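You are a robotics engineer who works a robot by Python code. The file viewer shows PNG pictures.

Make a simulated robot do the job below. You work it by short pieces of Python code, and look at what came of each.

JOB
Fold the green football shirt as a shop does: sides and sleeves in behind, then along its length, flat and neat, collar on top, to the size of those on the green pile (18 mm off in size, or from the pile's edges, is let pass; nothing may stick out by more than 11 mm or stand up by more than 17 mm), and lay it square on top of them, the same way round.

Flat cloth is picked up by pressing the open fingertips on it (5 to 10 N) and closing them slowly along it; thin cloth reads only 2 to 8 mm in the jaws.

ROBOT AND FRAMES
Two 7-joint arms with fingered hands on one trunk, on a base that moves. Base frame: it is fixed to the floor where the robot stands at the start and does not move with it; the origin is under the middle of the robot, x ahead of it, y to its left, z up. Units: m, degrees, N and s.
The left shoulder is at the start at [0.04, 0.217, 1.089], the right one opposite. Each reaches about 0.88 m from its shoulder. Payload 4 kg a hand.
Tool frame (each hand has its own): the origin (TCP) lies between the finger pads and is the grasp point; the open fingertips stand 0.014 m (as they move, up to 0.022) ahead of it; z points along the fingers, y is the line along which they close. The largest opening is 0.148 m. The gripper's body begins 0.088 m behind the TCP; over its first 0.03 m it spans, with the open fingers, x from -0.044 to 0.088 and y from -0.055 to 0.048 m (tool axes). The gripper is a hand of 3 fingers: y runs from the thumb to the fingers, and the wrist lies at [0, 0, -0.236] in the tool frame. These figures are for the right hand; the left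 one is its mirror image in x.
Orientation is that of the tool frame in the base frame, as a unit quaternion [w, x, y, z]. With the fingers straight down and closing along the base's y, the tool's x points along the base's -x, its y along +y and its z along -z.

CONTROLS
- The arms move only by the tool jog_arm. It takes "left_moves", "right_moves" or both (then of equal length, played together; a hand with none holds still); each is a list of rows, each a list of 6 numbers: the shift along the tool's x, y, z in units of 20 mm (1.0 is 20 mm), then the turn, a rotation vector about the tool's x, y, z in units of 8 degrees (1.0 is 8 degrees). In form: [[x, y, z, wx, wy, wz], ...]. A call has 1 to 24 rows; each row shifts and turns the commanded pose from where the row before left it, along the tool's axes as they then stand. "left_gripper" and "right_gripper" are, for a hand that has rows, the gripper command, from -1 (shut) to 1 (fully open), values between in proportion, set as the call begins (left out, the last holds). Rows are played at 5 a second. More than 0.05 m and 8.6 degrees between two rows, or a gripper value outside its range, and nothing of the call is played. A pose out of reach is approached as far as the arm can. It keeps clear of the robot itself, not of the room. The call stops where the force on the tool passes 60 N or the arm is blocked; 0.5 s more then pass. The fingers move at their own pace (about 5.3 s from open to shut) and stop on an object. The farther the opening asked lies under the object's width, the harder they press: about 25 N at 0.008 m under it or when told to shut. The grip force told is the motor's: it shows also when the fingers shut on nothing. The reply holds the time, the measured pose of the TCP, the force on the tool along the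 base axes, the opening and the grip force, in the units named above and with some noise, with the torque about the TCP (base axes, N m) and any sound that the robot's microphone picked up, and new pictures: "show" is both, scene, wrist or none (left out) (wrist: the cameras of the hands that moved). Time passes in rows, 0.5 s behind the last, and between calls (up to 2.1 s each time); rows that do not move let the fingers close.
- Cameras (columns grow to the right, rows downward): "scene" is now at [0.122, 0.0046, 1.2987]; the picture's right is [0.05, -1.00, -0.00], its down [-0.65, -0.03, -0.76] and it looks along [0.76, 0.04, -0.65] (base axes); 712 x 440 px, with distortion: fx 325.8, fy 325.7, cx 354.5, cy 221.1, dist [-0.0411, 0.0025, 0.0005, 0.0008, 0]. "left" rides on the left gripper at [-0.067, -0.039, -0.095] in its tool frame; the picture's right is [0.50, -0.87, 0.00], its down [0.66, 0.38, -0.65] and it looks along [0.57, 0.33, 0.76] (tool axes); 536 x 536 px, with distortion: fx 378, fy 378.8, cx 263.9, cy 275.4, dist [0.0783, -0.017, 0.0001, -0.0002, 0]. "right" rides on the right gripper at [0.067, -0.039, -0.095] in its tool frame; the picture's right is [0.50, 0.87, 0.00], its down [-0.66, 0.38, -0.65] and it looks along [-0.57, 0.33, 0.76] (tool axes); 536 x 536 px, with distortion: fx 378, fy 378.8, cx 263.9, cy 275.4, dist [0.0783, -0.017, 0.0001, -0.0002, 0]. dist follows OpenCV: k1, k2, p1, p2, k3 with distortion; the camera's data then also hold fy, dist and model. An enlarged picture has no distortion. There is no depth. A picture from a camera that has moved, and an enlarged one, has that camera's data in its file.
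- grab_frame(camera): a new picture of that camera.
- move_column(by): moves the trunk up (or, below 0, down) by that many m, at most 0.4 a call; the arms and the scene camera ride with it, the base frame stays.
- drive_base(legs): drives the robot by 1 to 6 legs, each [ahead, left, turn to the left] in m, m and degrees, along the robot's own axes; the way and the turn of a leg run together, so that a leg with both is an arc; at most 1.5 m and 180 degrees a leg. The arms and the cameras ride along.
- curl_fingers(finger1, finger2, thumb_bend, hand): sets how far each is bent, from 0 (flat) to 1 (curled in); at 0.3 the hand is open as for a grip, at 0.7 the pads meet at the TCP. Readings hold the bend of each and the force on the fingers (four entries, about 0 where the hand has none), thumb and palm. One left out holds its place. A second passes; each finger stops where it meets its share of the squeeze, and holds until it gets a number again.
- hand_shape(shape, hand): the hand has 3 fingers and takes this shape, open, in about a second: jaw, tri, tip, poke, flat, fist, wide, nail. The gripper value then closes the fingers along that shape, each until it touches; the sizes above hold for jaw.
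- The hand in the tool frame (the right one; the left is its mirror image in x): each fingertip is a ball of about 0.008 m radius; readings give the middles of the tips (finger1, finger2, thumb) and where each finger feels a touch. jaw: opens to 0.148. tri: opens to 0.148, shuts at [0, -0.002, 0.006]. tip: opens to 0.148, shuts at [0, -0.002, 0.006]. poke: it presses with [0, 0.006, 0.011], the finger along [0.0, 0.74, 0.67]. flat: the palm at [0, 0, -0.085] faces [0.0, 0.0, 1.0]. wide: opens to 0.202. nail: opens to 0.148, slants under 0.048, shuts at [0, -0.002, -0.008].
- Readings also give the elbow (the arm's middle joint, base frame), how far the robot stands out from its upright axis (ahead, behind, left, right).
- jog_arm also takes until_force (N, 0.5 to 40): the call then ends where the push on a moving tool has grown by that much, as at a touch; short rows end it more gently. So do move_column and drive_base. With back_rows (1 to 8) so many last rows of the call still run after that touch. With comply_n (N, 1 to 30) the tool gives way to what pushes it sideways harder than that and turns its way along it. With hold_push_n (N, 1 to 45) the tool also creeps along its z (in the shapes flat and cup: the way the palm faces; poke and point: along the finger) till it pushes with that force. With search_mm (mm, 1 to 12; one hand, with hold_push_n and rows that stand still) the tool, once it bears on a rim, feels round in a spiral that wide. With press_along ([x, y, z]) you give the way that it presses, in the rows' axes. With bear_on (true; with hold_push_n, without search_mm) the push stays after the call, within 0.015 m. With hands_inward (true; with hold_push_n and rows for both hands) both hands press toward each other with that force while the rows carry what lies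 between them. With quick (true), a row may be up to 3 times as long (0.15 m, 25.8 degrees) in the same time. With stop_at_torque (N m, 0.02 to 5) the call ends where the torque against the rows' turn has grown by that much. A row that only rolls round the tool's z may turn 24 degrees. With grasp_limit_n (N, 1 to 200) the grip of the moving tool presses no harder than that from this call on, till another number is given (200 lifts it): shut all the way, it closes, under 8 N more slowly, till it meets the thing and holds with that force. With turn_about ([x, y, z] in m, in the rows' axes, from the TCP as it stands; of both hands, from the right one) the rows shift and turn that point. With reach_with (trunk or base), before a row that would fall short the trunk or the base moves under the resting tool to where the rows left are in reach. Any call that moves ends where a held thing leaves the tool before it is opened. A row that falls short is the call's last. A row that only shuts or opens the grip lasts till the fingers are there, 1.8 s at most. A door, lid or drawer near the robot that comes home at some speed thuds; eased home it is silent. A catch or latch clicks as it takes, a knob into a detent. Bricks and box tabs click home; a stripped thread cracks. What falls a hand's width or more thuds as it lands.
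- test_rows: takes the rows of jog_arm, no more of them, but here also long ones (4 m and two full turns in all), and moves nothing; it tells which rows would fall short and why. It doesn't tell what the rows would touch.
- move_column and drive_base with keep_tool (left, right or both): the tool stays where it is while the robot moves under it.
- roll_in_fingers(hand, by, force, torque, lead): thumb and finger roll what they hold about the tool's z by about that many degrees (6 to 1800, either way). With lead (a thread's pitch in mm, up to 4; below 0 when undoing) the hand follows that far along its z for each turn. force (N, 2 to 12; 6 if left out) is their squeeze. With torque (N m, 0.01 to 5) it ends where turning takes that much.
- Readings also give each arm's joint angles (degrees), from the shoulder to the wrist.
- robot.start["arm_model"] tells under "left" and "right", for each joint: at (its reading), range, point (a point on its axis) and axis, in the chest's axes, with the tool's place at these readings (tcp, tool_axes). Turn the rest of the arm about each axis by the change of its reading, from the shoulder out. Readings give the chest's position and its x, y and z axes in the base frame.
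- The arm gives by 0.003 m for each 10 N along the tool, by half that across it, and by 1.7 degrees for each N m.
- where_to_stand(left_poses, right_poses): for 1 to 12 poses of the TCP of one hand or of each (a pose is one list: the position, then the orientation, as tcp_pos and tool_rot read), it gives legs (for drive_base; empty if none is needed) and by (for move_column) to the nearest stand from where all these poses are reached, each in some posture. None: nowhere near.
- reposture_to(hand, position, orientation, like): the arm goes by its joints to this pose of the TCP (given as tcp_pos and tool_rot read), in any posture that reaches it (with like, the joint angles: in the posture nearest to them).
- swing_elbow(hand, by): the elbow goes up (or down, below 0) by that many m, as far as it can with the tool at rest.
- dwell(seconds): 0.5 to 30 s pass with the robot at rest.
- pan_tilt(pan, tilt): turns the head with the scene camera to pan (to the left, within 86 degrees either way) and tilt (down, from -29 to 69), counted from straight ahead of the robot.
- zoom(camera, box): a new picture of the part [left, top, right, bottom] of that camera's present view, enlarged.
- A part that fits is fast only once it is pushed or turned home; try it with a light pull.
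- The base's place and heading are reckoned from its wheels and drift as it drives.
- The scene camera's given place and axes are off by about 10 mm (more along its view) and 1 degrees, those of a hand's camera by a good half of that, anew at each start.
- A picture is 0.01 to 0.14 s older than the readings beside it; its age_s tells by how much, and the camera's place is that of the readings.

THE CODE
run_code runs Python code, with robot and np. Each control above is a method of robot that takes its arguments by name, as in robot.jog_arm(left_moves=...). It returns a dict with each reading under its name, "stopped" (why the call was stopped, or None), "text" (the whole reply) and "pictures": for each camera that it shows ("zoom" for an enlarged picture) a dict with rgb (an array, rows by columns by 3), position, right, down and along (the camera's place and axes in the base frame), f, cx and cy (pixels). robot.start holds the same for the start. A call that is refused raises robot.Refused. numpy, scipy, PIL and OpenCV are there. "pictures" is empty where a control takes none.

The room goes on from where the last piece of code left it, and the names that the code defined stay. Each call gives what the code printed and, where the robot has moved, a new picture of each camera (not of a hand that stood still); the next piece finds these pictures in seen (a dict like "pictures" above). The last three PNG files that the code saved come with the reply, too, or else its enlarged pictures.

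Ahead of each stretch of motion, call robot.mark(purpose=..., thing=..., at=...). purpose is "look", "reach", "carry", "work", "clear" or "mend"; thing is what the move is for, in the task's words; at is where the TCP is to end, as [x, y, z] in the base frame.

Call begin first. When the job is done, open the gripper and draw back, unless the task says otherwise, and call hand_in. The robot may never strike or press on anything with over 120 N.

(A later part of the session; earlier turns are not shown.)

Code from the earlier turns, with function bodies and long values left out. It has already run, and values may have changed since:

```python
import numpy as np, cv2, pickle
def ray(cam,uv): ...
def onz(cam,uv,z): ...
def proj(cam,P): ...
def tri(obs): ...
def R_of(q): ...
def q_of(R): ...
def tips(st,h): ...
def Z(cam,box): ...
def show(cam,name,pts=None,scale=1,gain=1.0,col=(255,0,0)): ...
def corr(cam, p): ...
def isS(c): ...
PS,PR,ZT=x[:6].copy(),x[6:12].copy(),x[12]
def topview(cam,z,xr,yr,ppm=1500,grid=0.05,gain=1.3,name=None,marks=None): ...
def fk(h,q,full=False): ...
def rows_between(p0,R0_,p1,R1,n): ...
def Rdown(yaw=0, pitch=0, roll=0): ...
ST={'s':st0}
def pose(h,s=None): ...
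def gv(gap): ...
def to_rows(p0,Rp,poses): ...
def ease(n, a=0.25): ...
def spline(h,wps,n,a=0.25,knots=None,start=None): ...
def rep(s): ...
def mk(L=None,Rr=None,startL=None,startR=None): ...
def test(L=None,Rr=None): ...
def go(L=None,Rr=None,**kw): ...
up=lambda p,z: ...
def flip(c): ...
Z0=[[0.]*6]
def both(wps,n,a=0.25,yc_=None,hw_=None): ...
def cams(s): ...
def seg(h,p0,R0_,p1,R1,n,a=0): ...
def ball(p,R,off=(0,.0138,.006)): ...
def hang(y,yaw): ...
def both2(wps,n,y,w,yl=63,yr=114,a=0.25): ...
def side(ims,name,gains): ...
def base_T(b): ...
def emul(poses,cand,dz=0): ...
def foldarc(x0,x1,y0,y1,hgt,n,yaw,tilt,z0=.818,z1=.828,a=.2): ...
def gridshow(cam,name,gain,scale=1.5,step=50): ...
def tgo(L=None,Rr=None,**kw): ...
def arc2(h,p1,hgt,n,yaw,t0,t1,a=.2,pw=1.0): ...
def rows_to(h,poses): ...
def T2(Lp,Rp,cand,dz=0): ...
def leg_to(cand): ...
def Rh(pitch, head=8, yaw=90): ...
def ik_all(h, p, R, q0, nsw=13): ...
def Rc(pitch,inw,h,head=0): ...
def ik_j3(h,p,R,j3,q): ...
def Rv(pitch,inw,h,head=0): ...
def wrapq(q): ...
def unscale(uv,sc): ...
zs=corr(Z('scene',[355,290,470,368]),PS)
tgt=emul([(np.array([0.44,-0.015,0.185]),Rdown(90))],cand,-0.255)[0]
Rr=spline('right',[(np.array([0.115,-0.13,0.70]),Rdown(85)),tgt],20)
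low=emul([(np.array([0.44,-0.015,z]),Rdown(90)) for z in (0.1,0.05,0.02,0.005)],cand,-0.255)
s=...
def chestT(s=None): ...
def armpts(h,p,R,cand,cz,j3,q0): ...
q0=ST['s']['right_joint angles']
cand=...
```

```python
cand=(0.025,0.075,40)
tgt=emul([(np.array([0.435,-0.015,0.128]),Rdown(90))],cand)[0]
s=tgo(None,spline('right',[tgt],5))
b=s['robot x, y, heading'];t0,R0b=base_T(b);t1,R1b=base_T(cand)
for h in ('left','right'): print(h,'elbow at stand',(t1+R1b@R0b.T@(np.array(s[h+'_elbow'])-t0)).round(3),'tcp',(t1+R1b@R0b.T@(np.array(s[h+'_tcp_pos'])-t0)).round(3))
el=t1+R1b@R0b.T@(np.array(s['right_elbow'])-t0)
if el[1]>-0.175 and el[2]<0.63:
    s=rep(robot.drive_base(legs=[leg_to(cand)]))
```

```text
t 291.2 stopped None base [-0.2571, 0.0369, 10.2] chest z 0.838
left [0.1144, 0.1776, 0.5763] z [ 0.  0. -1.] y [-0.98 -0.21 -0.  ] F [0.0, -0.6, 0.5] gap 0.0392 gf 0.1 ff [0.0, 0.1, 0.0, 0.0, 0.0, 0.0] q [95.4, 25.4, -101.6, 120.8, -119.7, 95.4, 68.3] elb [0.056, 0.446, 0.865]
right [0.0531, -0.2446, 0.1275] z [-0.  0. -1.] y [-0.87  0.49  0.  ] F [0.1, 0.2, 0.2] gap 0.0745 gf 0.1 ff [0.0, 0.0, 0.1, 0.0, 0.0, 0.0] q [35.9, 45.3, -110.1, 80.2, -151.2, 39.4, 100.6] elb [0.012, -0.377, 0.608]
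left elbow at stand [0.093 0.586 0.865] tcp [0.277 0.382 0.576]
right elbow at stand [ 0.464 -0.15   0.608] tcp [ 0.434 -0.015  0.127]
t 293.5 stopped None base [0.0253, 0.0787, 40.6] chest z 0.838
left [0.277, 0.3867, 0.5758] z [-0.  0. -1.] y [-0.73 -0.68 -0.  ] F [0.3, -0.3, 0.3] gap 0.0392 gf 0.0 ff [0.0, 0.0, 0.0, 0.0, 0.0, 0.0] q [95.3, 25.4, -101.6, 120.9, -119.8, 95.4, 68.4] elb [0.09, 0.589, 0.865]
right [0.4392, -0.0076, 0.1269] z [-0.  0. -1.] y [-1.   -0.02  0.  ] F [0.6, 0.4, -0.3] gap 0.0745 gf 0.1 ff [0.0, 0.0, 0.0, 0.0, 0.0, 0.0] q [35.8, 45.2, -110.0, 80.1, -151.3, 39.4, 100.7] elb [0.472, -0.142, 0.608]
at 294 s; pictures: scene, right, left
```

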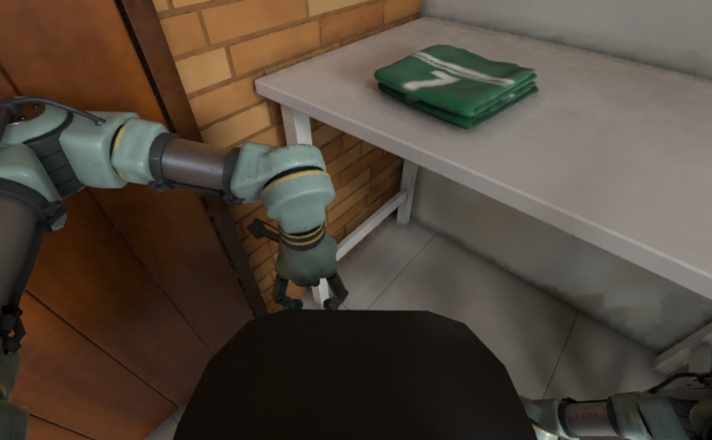

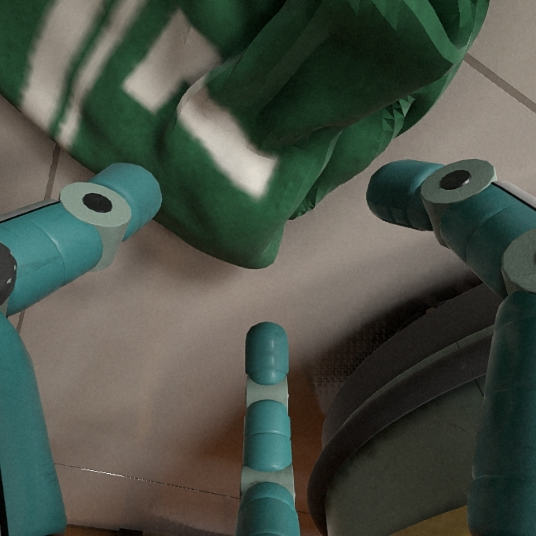

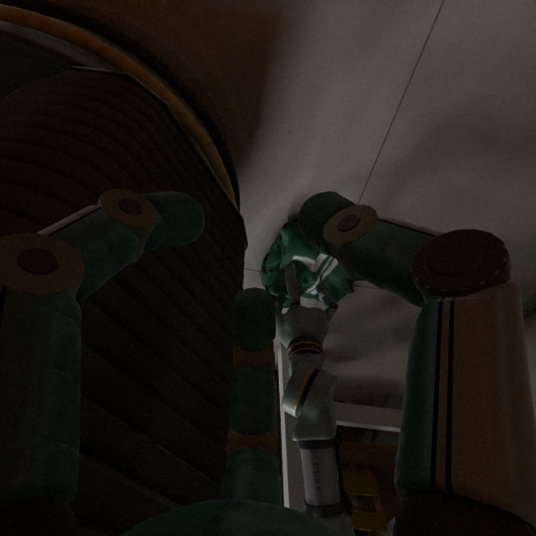

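```python
C=cams(seen)
print('7 foot L',tri([(zs,unscale((414,450),1.6)),(C['right'],np.array([262,197.]))]))
print('7 foot R',tri([(zs,unscale((460,465),1.6)),(C['right'],np.array([278,158.]))]))
print('7 bar',tri([(zs,unscale((438,316),1.6)),(C['right'],np.array([123,84.]))]))
print('roll end',tri([(zs,unscale((632,543),1.6)),(C['right'],np.array([452,58.]))]))
T=tips(ST['s'],'right');P=np.vstack([np.c_[T[:,:2],np.full(3,z)] for z in (0.05,0.02)]);show(C['right'],'b.png',pts=P,scale=1.6,gain=2.2)
zp_low=corr(Z('scene',[355,25,555,145]),PS);show(zp_low,'a.png',gain=2.4,scale=1.8)
```

```text
7 foot L (array([0.431 , 0.0085, 0.0485]), [array([0.6, 0.6]), array([-1. ,  0.5])])
7 foot R (array([ 0.4323, -0.0116,  0.041 ]), [array([-0.6, -0.6]), array([ 0.9, -0.7])])
7 bar (array([0.5112, 0.0035, 0.0203]), [array([0.2, 0.4]), array([-0.8,  0.2])])
roll end (array([ 0.402 , -0.0844,  0.0619]), [array([-3.1, -0.7]), array([ 5.2, -5.5])])
at 294 s; pictures: b.png, a.png
```

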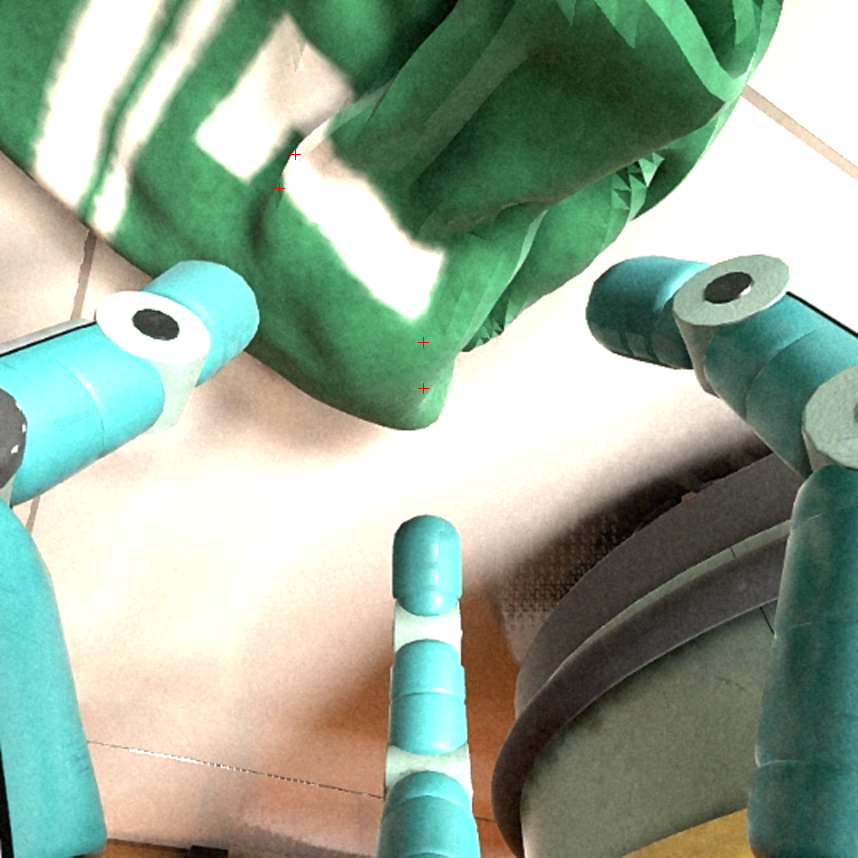

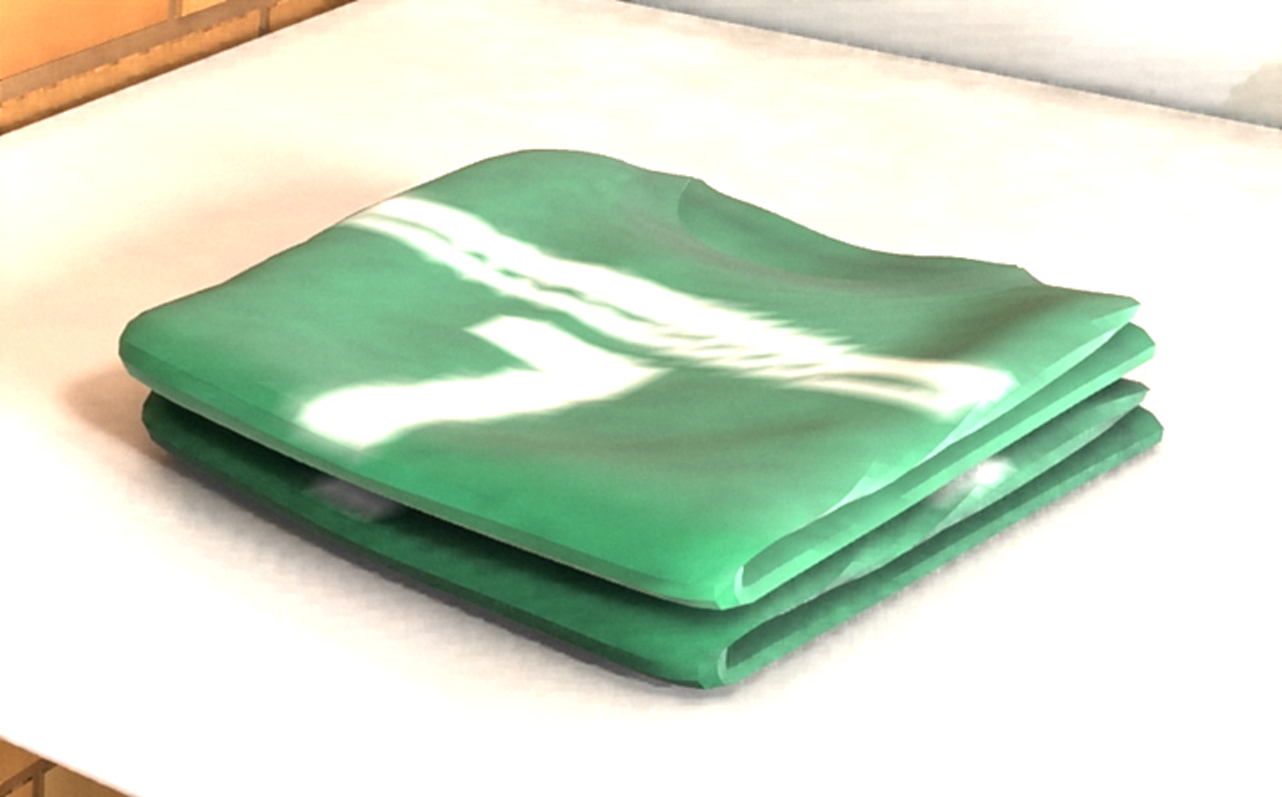

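```python
robot.mark(purpose='mend',thing='pick up the fallen green shirt',at=[0.442,-0.010,0.028])
s=tgo(None,spline('right',[(np.array([0.442,-0.010,0.07]),Rdown(91))],4))
s=tgo(None,spline('right',[(np.array([0.442,-0.010,0.026]),Rdown(91))],6,a=0),until_force=4)
s=rep(robot.jog_arm(right_moves=Z0*15,right_gripper=-1))
```

```text
t 294.9 stopped None base [0.0255, 0.0787, 40.6] chest z 0.838
left [0.2771, 0.3867, 0.576] z [-0.  0. -1.] y [-0.73 -0.68 -0.  ] F [0.3, -0.3, 0.1] gap 0.0392 gf 0.0 ff [0.0, 0.0, 0.0, 0.0, 0.0, 0.0] q [95.3, 25.4, -101.6, 120.9, -119.8, 95.4, 68.4] elb [0.091, 0.589, 0.865]
right [0.4425, -0.0099, 0.0703] z [-0.  0. -1.] y [-1.   -0.02  0.  ] F [0.4, -0.2, 0.2] gap 0.0745 gf 0.0 ff [0.1, 0.0, 0.0, 0.0, 0.0, 0.0] q [30.9, 36.9, -109.5, 61.1, -139.4, 28.6, 93.6] elb [0.441, -0.112, 0.568]
t 297.6 stopped stopped in row 6 (right hand): the force on the tool changed by as much as was asked; the commanded pose now lies on the row's line, as far along as the tool got base [0.0255, 0.0787, 40.6] chest z 0.8381
left [0.2769, 0.3868, 0.5759] z [ 0.  0. -1.] y [-0.73 -0.68 -0.  ] F [0.3, -0.1, 0.2] gap 0.0392 gf 0.1 ff [0.1, 0.0, 0.0, 0.0, 0.1, 0.1] q [95.3, 25.4, -101.6, 120.8, -119.8, 95.4, 68.4] elb [0.091, 0.589, 0.865]
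right [0.4417, -0.0102, 0.0282] z [ 0. -0. -1.] y [-1.   -0.02 -0.  ] F [0.2, 0.0, 3.2] gap 0.0748 gf 0.1 ff [0.1, 0.0, 0.0, 0.1, 0.0, 0.0] q [27.9, 27.3, -114.0, 41.2, -115.9, 18.7, 78.8] elb [0.404, -0.074, 0.535]
t 303.8 stopped None base [0.0255, 0.0787, 40.6] chest z 0.8381
left [0.2769, 0.3868, 0.5759] z [ 0.  0. -1.] y [-0.73 -0.68 -0.  ] F [0.2, 0.0, 0.1] gap 0.0392 gf 0.0 ff [0.1, 0.0, 0.1, 0.0, 0.0, 0.0] q [95.3, 25.4, -101.6, 120.9, -119.8, 95.4, 68.4] elb [0.091, 0.589, 0.865]
right [0.4424, -0.0101, 0.0281] z [ 0. -0. -1.] y [-1.   -0.02 -0.  ] F [0.9, -0.2, 2.0] gap 0.0041 gf 25.1 ff [0.1, 0.1, 0.0, 0.0, 0.1, 0.0] q [27.9, 27.4, -113.9, 41.1, -116.2, 18.7, 79.1] elb [0.404, -0.074, 0.535]
at 304 s; pictures: scene, right
```

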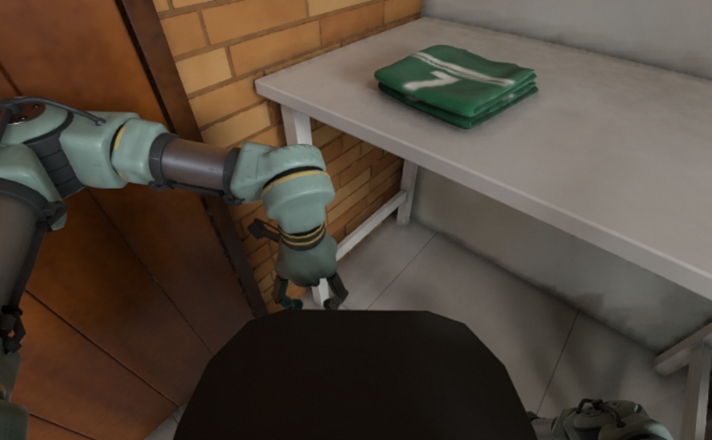

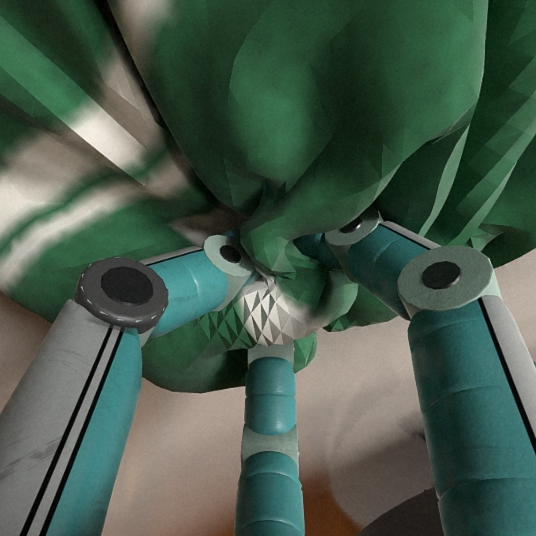

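```python
robot.mark(purpose='mend',thing='bring the shirt back onto the table',at=[0.435,-0.015,0.128])
s=tgo(None,spline('right',[(np.array([0.438,-0.01,0.128]),Rdown(91))],7))
if not s['stopped']:
    s=rep(robot.drive_base(legs=[leg_to((-0.19,0.04,12))]))
if not s['stopped']:
    s=rep(robot.move_column(by=0.25))
```

```text
t 305.8 stopped None base [0.0255, 0.0787, 40.6] chest z 0.8385
left [0.2771, 0.3866, 0.5759] z [-0.  0. -1.] y [-0.73 -0.68 -0.  ] F [0.2, -0.3, 0.1] gap 0.0392 gf 0.0 ff [0.0, 0.0, 0.0, 0.1, 0.0, 0.1] q [95.3, 25.4, -101.6, 120.9, -119.9, 95.4, 68.4] elb [0.091, 0.589, 0.865]
right [0.4371, -0.0098, 0.1275] z [ 0.01  0.   -1.  ] y [-1.   -0.02 -0.01] F [0.5, 0.6, -1.0] gap 0.0041 gf 24.6 ff [0.0, 0.1, 0.1, 0.0, 0.0, 0.1] q [35.6, 45.3, -110.4, 80.9, -153.8, 40.0, 103.0] elb [0.471, -0.143, 0.608]
t 307.9 stopped None base [-0.1864, 0.039, 12.5] chest z 0.8385
left [0.1783, 0.1925, 0.5761] z [ 0.  0. -1.] y [-0.97 -0.25 -0.  ] F [0.0, -0.4, -0.1] gap 0.0392 gf 0.0 ff [0.1, 0.0, 0.1, 0.1, 0.0, 0.0] q [95.3, 25.4, -101.6, 120.9, -119.9, 95.4, 68.5] elb [0.11, 0.459, 0.865]
right [0.132, -0.2328, 0.1278] z [ 0. -0. -1.] y [-0.89  0.46 -0.  ] F [0.7, 0.3, -0.2] gap 0.0038 gf 25.4 ff [0.0, 0.0, 0.1, 0.1, 0.1, 0.0] q [35.8, 45.4, -110.6, 80.8, -153.2, 39.8, 102.5] elb [0.099, -0.366, 0.609]
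t 311.4 stopped None base [-0.1866, 0.039, 12.5] chest z 1.0878
left [0.1781, 0.1927, 0.8244] z [ 0.  0. -1.] y [-0.97 -0.25 -0.  ] F [0.3, -0.8, -0.2] gap 0.0392 gf 0.0 ff [0.0, 0.0, 0.0, 0.0, 0.0, 0.0] q [95.1, 25.4, -101.7, 121.1, -120.0, 95.4, 68.6] elb [0.11, 0.459, 1.113]
right [0.132, -0.2326, 0.3762] z [ 0. -0. -1.] y [-0.89  0.46 -0.  ] F [0.2, 0.1, -1.2] gap 0.0038 gf 24.9 ff [0.1, 0.0, 0.0, 0.0, 0.0, 0.1] q [35.7, 45.2, -110.7, 80.6, -153.2, 39.6, 102.7] elb [0.099, -0.366, 0.857]
at 311 s; pictures: scene, right, left
```

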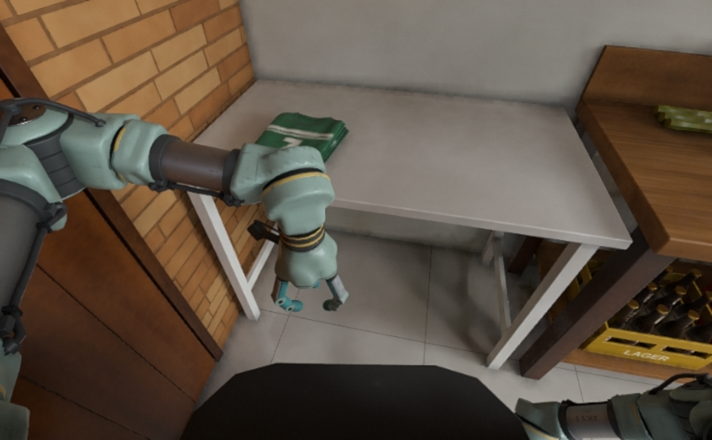

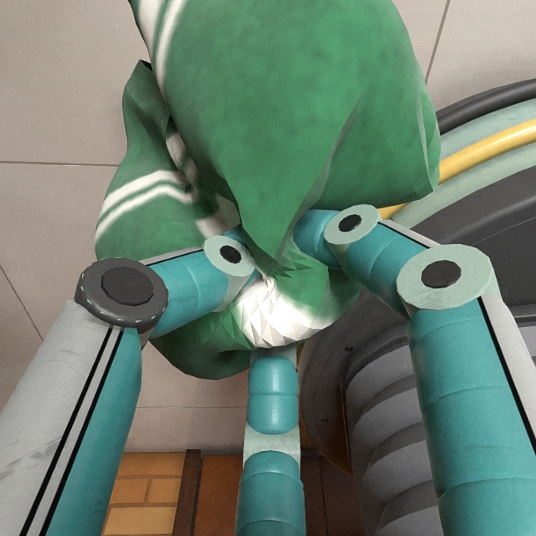

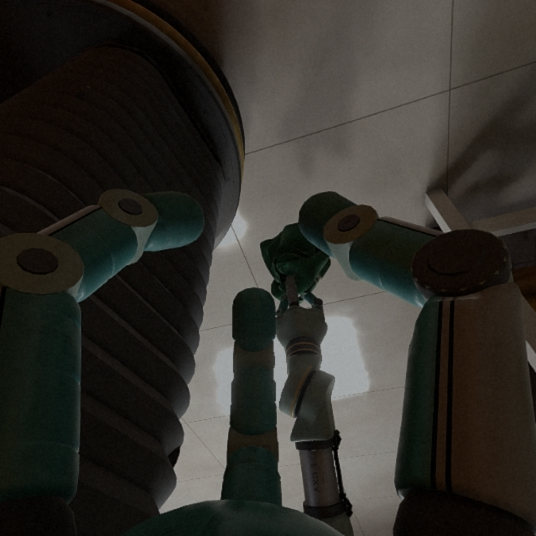

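```python
robot.mark(purpose='mend',thing='bring the shirt back onto the table',at=[0.33,0.02,1.13])
Rr=spline('right',[(np.array([0.215,-0.16,0.72]),Rdown(80)),(np.array([0.29,-0.06,1.0]),Rdown(98)),(np.array([0.33,0.02,1.13]),Rdown(102.5))],24,a=.15)
L=spline('left',[(np.array([0.22,0.33,0.94]),Rdown(102))],24)
s=tgo(L,Rr)
```

```text
t 317.0 stopped None base [-0.1866, 0.039, 12.5] chest z 1.089
left [0.2199, 0.331, 0.9419] z [-0.  0. -1.] y [-0.98 -0.21  0.  ] F [-0.1, -0.9, -0.2] gap 0.0392 gf 0.1 ff [0.0, 0.0, 0.0, 0.0, 0.0, 0.1] q [111.5, 41.6, -103.1, 109.3, -107.4, 104.4, 32.1] elb [0.024, 0.533, 1.191]
right [0.3284, 0.0207, 1.1325] z [ 0.  0. -1.] y [-0.98 -0.22 -0.  ] F [0.2, -0.2, -0.7] gap 0.0038 gf 24.6 ff [0.1, 0.1, 0.0, 0.0, 0.0, 0.0] q [130.0, 22.7, -105.0, 77.7, -97.9, 123.5, 10.1] elb [0.188, -0.218, 1.308]
at 317 s; pictures: scene, right, left
```

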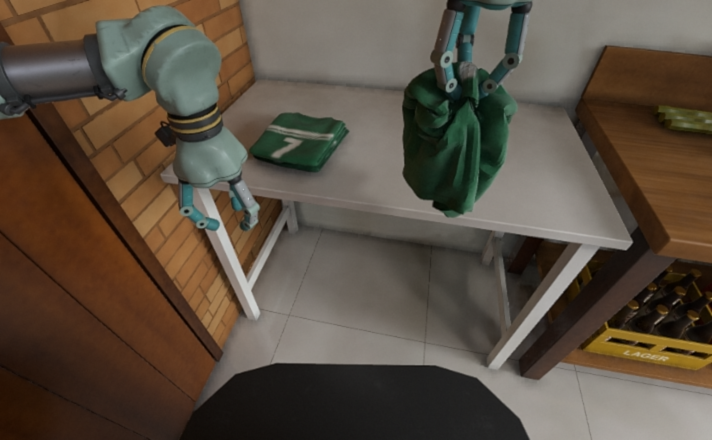

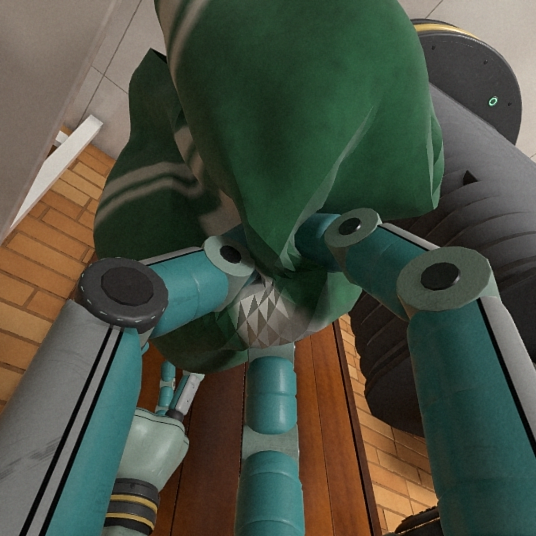

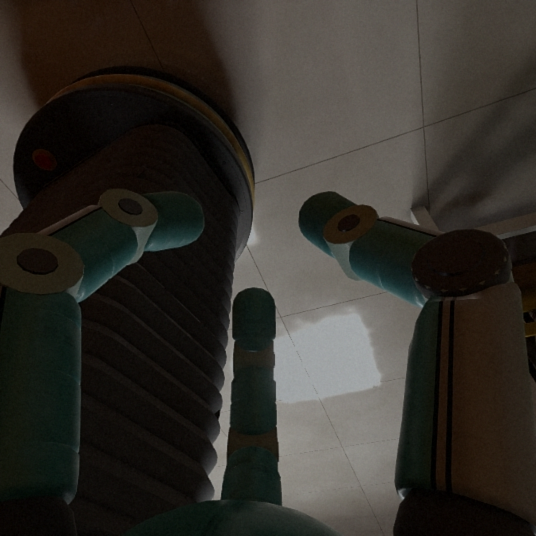

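```python
robot.mark(purpose='mend',thing='bring the shirt back onto the table',at=[0.66,-0.19,1.13])
s=rep(robot.drive_base(legs=[leg_to((0.16,-0.06,0))]))
```

```text
t 320.4 stopped None base [0.1626, -0.0588, 0.8] chest z 1.089
left [0.6223, 0.1436, 0.9417] z [ 0. -0. -1.] y [-1. -0.  0.] F [0.0, -0.7, -0.1] gap 0.0392 gf 0.2 ff [0.0, 0.0, 0.1, 0.0, 0.0, 0.0] q [111.4, 41.8, -102.9, 109.5, -107.4, 104.2, 32.4] elb [0.473, 0.382, 1.19]
right [0.6641, -0.1823, 1.1326] z [ 0.  0. -1.] y [-1.   -0.01 -0.  ] F [0.4, 0.1, -0.7] gap 0.0038 gf 25.0 ff [0.0, 0.1, 0.0, 0.0, 0.0, 0.0] q [130.0, 22.8, -104.9, 77.8, -97.9, 123.5, 10.0] elb [0.478, -0.387, 1.308]
at 320 s; pictures: scene, right, left
```

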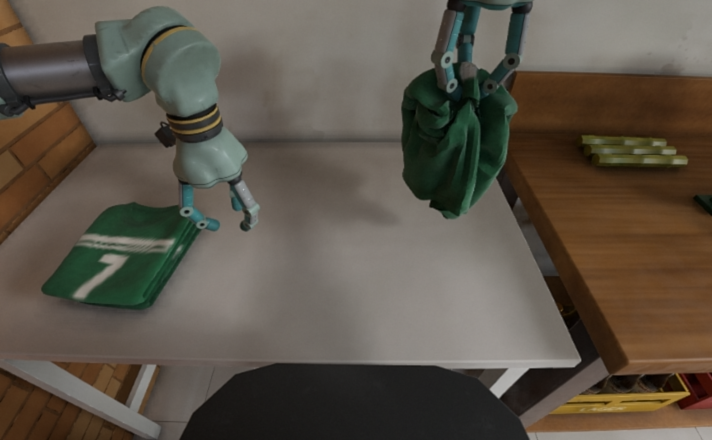

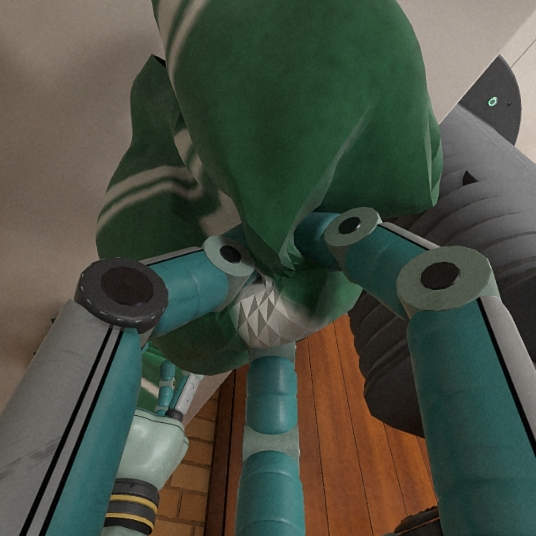

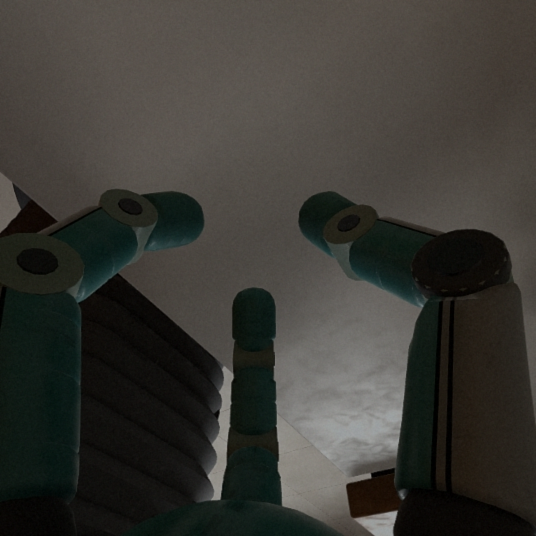

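```python
C=cams(seen)
zs=corr(Z('scene',[340,40,580,240]),PS);show(zs,'a.png',gain=2.4,scale=1.6)
show(C['right'],'b.png',scale=1.5,gain=2.2);show(C['left'],'c.png',scale=1.5,gain=4)
```

```text
at 322 s; pictures: a.png, b.png, c.png
```

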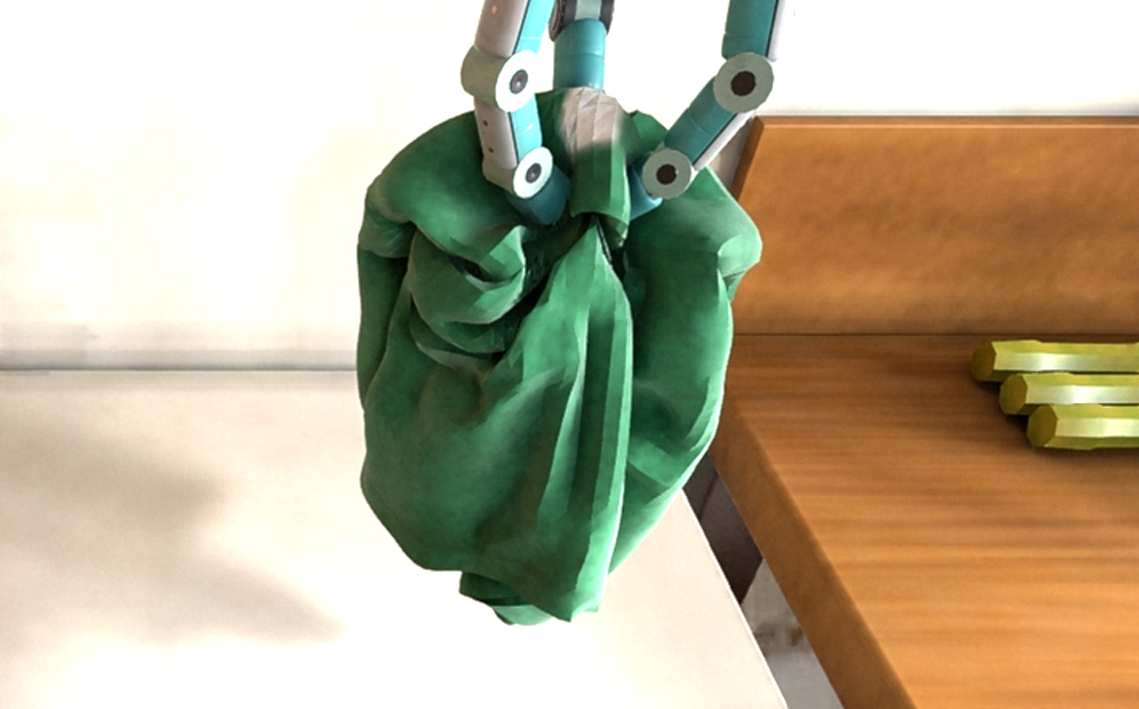

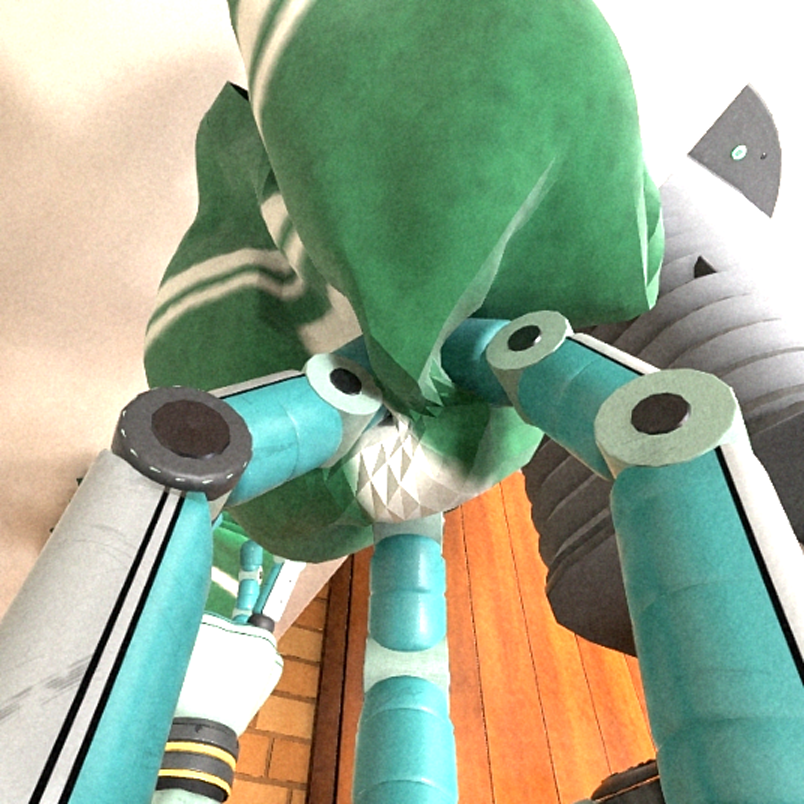

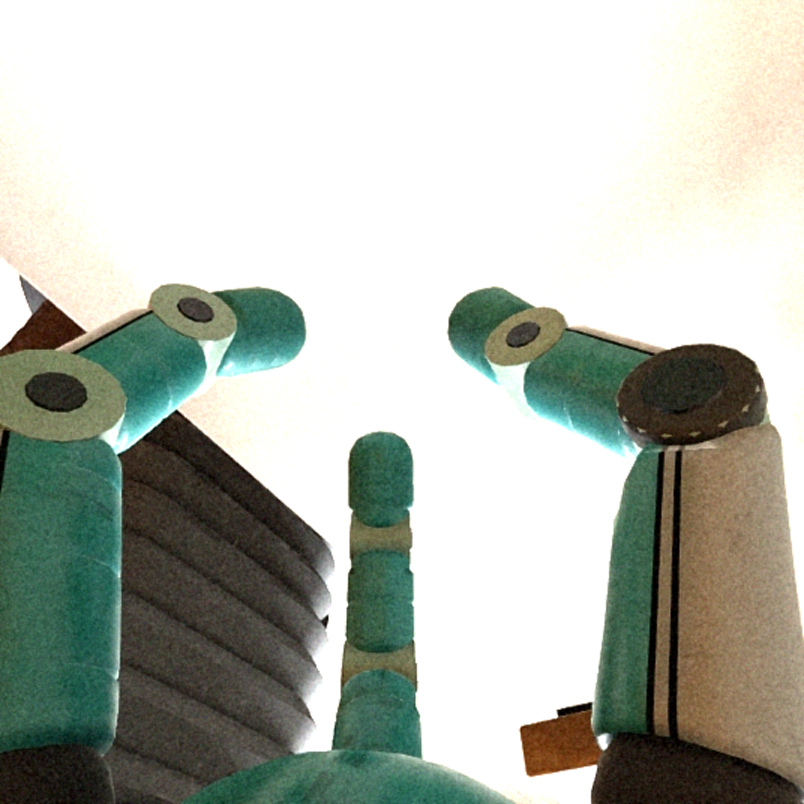

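```python
robot.mark(purpose='mend',thing='lay the shirt back on the table',at=[0.57,-0.06,0.85])
R1=spline('right',[(np.array([0.75,-0.11,1.10]),Rdown(90,10)),(np.array([0.79,-0.065,1.045]),Rdown(90,16))],8,a=.25)
R2=spline('right',[(np.array([0.735,-0.06,0.985]),Rdown(90,17)),(np.array([0.65,-0.06,0.905]),Rdown(90,18)),(np.array([0.575,-0.06,0.852]),Rdown(90,18))],16,a=.15,start=R1[-1])
L=spline('left',[(np.array([0.66,0.17,0.945]),Rdown(90))],24)
s=tgo(L,R1+R2)
```

```text
t 328.8 stopped None base [0.1626, -0.0587, 0.8] chest z 1.089
left [0.6598, 0.169, 0.9456] z [ 0. -0. -1.] y [-1. -0.  0.] F [0.0, -0.6, 0.2] gap 0.0392 gf 0.1 ff [0.0, 0.0, 0.0, 0.0, 0.1, 0.0] q [111.8, 41.5, -105.1, 100.2, -107.3, 104.9, 22.8] elb [0.474, 0.381, 1.191]
right [0.5744, -0.0611, 0.8513] z [ 0.31 -0.   -0.95] y [-0.95 -0.   -0.31] F [2.8, -0.1, 1.3] gap 0.0038 gf 24.9 ff [0.1, 0.1, 0.1, 0.1, 0.0, 0.0] q [102.0, 12.4, -105.2, 124.4, -133.6, 96.1, 85.4] elb [0.562, -0.322, 1.157]
at 329 s; pictures: scene, right, left
```

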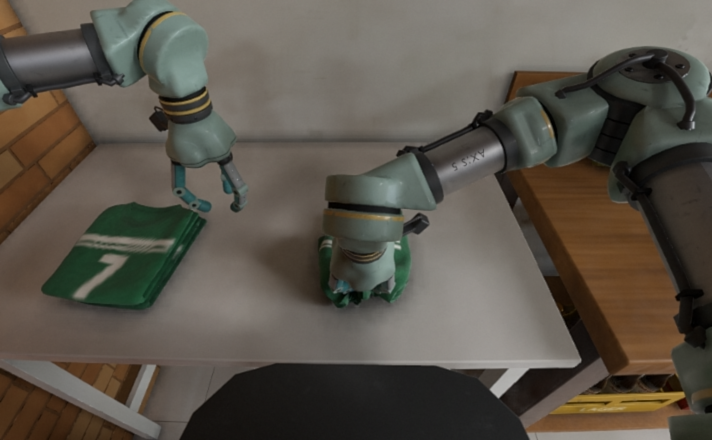

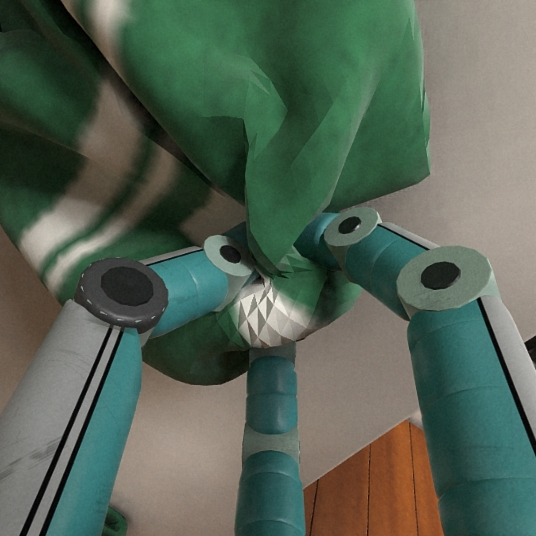

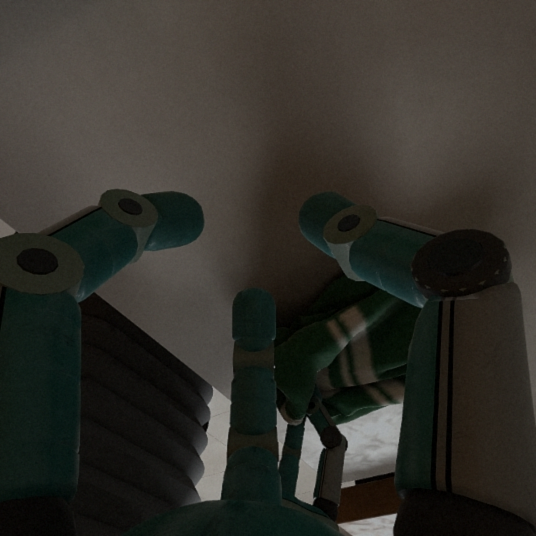

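```python
C=cams(seen)
zs=corr(Z('scene',[235,160,495,360]),PS);show(zs,'a.png',gain=2.4,scale=1.6)
show(C['right'],'b.png',scale=1.5,gain=2.2);show(C['left'],'c.png',scale=1.5,gain=4)
```

```text
at 331 s; pictures: a.png, b.png, c.png
```

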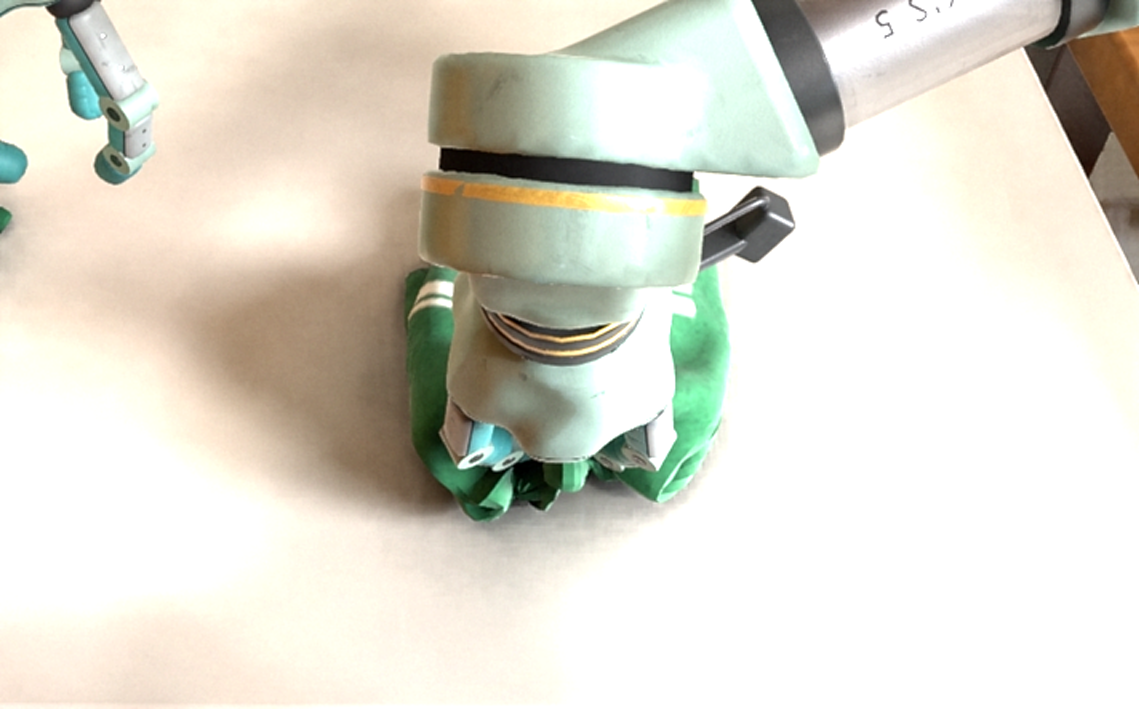

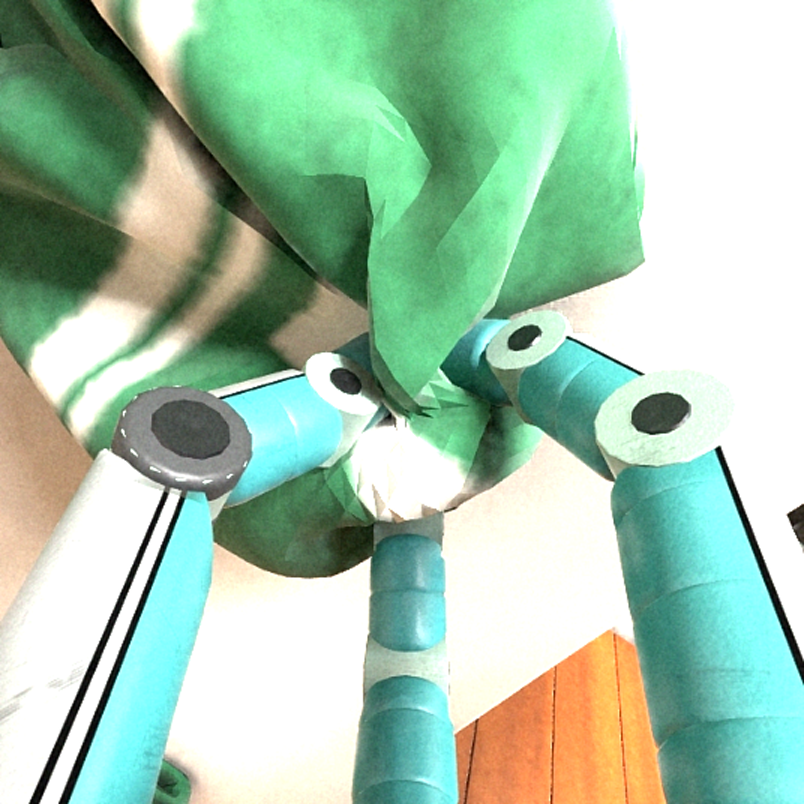

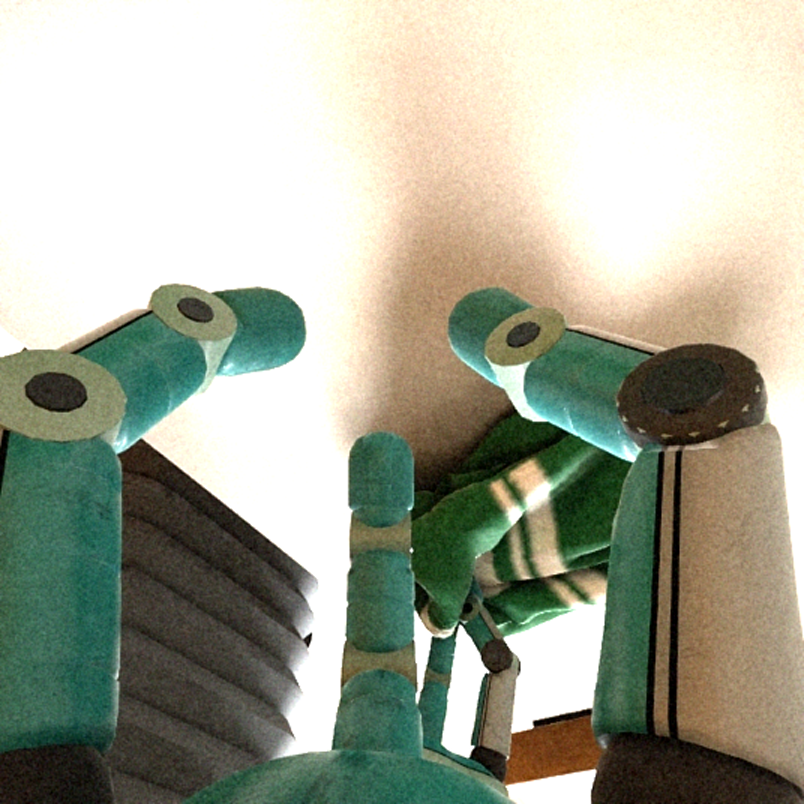

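```python
robot.mark(purpose='mend',thing='let go of the shirt on the table',at=[0.68,-0.25,0.94])
s=tgo(None,spline('right',[(np.array([0.572,-0.06,0.842]),Rdown(90,17))],2))
s=rep(robot.jog_arm(right_moves=Z0*8,right_gripper=gv(0.06)))
s=tgo(None,spline('right',[(np.array([0.56,-0.065,0.905]),Rdown(90,12)),(np.array([0.61,-0.16,0.945]),Rdown(90,5)),(np.array([0.68,-0.25,0.94]),Rdown(90,0))],14))
```

```text
t 332.0 stopped None base [0.1626, -0.0587, 0.8] chest z 1.089
left [0.66, 0.169, 0.946] z [ 0. -0. -1.] y [-1. -0.  0.] F [0.0, -0.6, 0.3] gap 0.0392 gf 0.1 ff [0.0, 0.1, 0.1, 0.2, 0.0, 0.0] q [111.8, 41.5, -105.1, 100.1, -107.3, 105.0, 22.7] elb [0.474, 0.381, 1.1921]
right [0.5716, -0.0597, 0.8427] z [ 0.29  0.01 -0.96] y [-0.96 -0.   -0.29] F [3.0, -0.1, 2.4] gap 0.0038 gf 24.9 ff [0.0, 0.0, 0.1, 0.0, 0.0, 0.0] q [100.6, 12.5, -105.4, 124.0, -133.7, 95.4, 85.4] elb [0.564, -0.322, 1.149]
t 334.6 stopped None base [0.1626, -0.0587, 0.8] chest z 1.089
left [0.6599, 0.1691, 0.946] z [ 0. -0. -1.] y [-1. -0.  0.] F [0.1, -0.7, 0.2] gap 0.0392 gf 0.0 ff [0.0, 0.0, 0.1, 0.0, 0.1, 0.0] q [111.8, 41.5, -105.1, 100.1, -107.3, 105.0, 22.7] elb [0.474, 0.381, 1.1921]
right [0.5716, -0.0596, 0.8425] z [ 0.29  0.01 -0.96] y [-0.96 -0.   -0.29] F [2.3, 0.0, 1.9] gap 0.0418 gf 1.0 ff [0.0, 0.0, 0.0, 0.0, 0.0, 0.0] q [100.6, 12.5, -105.4, 124.0, -133.7, 95.4, 85.4] elb [0.564, -0.322, 1.149]
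t 338.9 stopped None base [0.1626, -0.0587, 0.8] chest z 1.089
left [0.66, 0.1683, 0.9461] z [ 0. -0. -1.] y [-1. -0.  0.] F [0.2, -0.5, 0.5] gap 0.0392 gf 0.1 ff [0.1, 0.0, 0.0, 0.0, 0.0, 0.0] q [111.9, 41.5, -105.1, 100.2, -107.3, 105.0, 22.7] elb [0.473, 0.381, 1.192]
right [0.6791, -0.25, 0.941] z [ 0. -0. -1.] y [-1.  0.  0.] F [0.5, 0.2, 0.1] gap 0.0591 gf 0.0 ff [0.1, 0.0, 0.0, 0.1, 0.1, 0.1] q [111.1, 36.9, -105.9, 96.5, -105.9, 102.9, 25.0] elb [0.499, -0.468, 1.194]
at 339 s; pictures: scene, right
```

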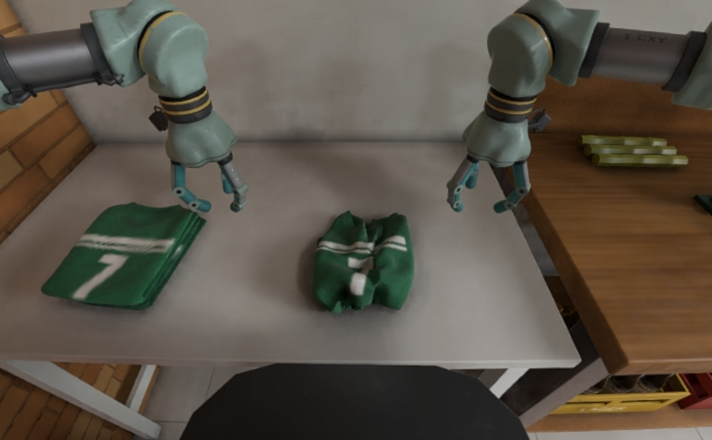

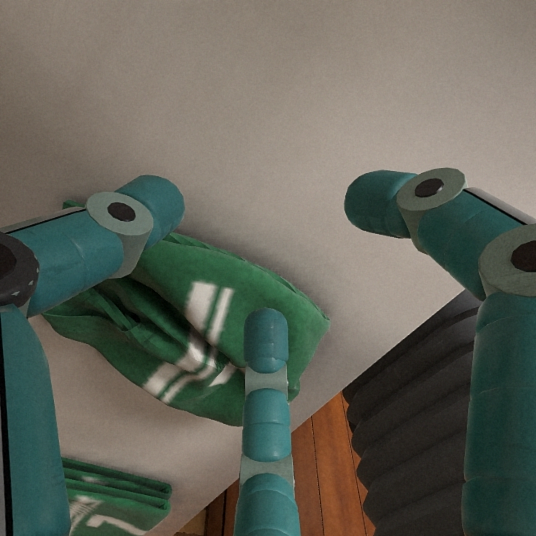

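```python
C=cams(seen)
zs=corr(Z('scene',[280,180,460,330]),PS);show(zs,'a.png',gain=2.6,scale=1.8)
show(C['right'],'b.png',scale=1.5,gain=2.4)
topview(zs,0.82,(0.50,0.84),(-0.22,0.10),ppm=2600,gain=2.6,name='c.png')
```

```text
at 339 s; pictures: a.png, b.png, c.png
```

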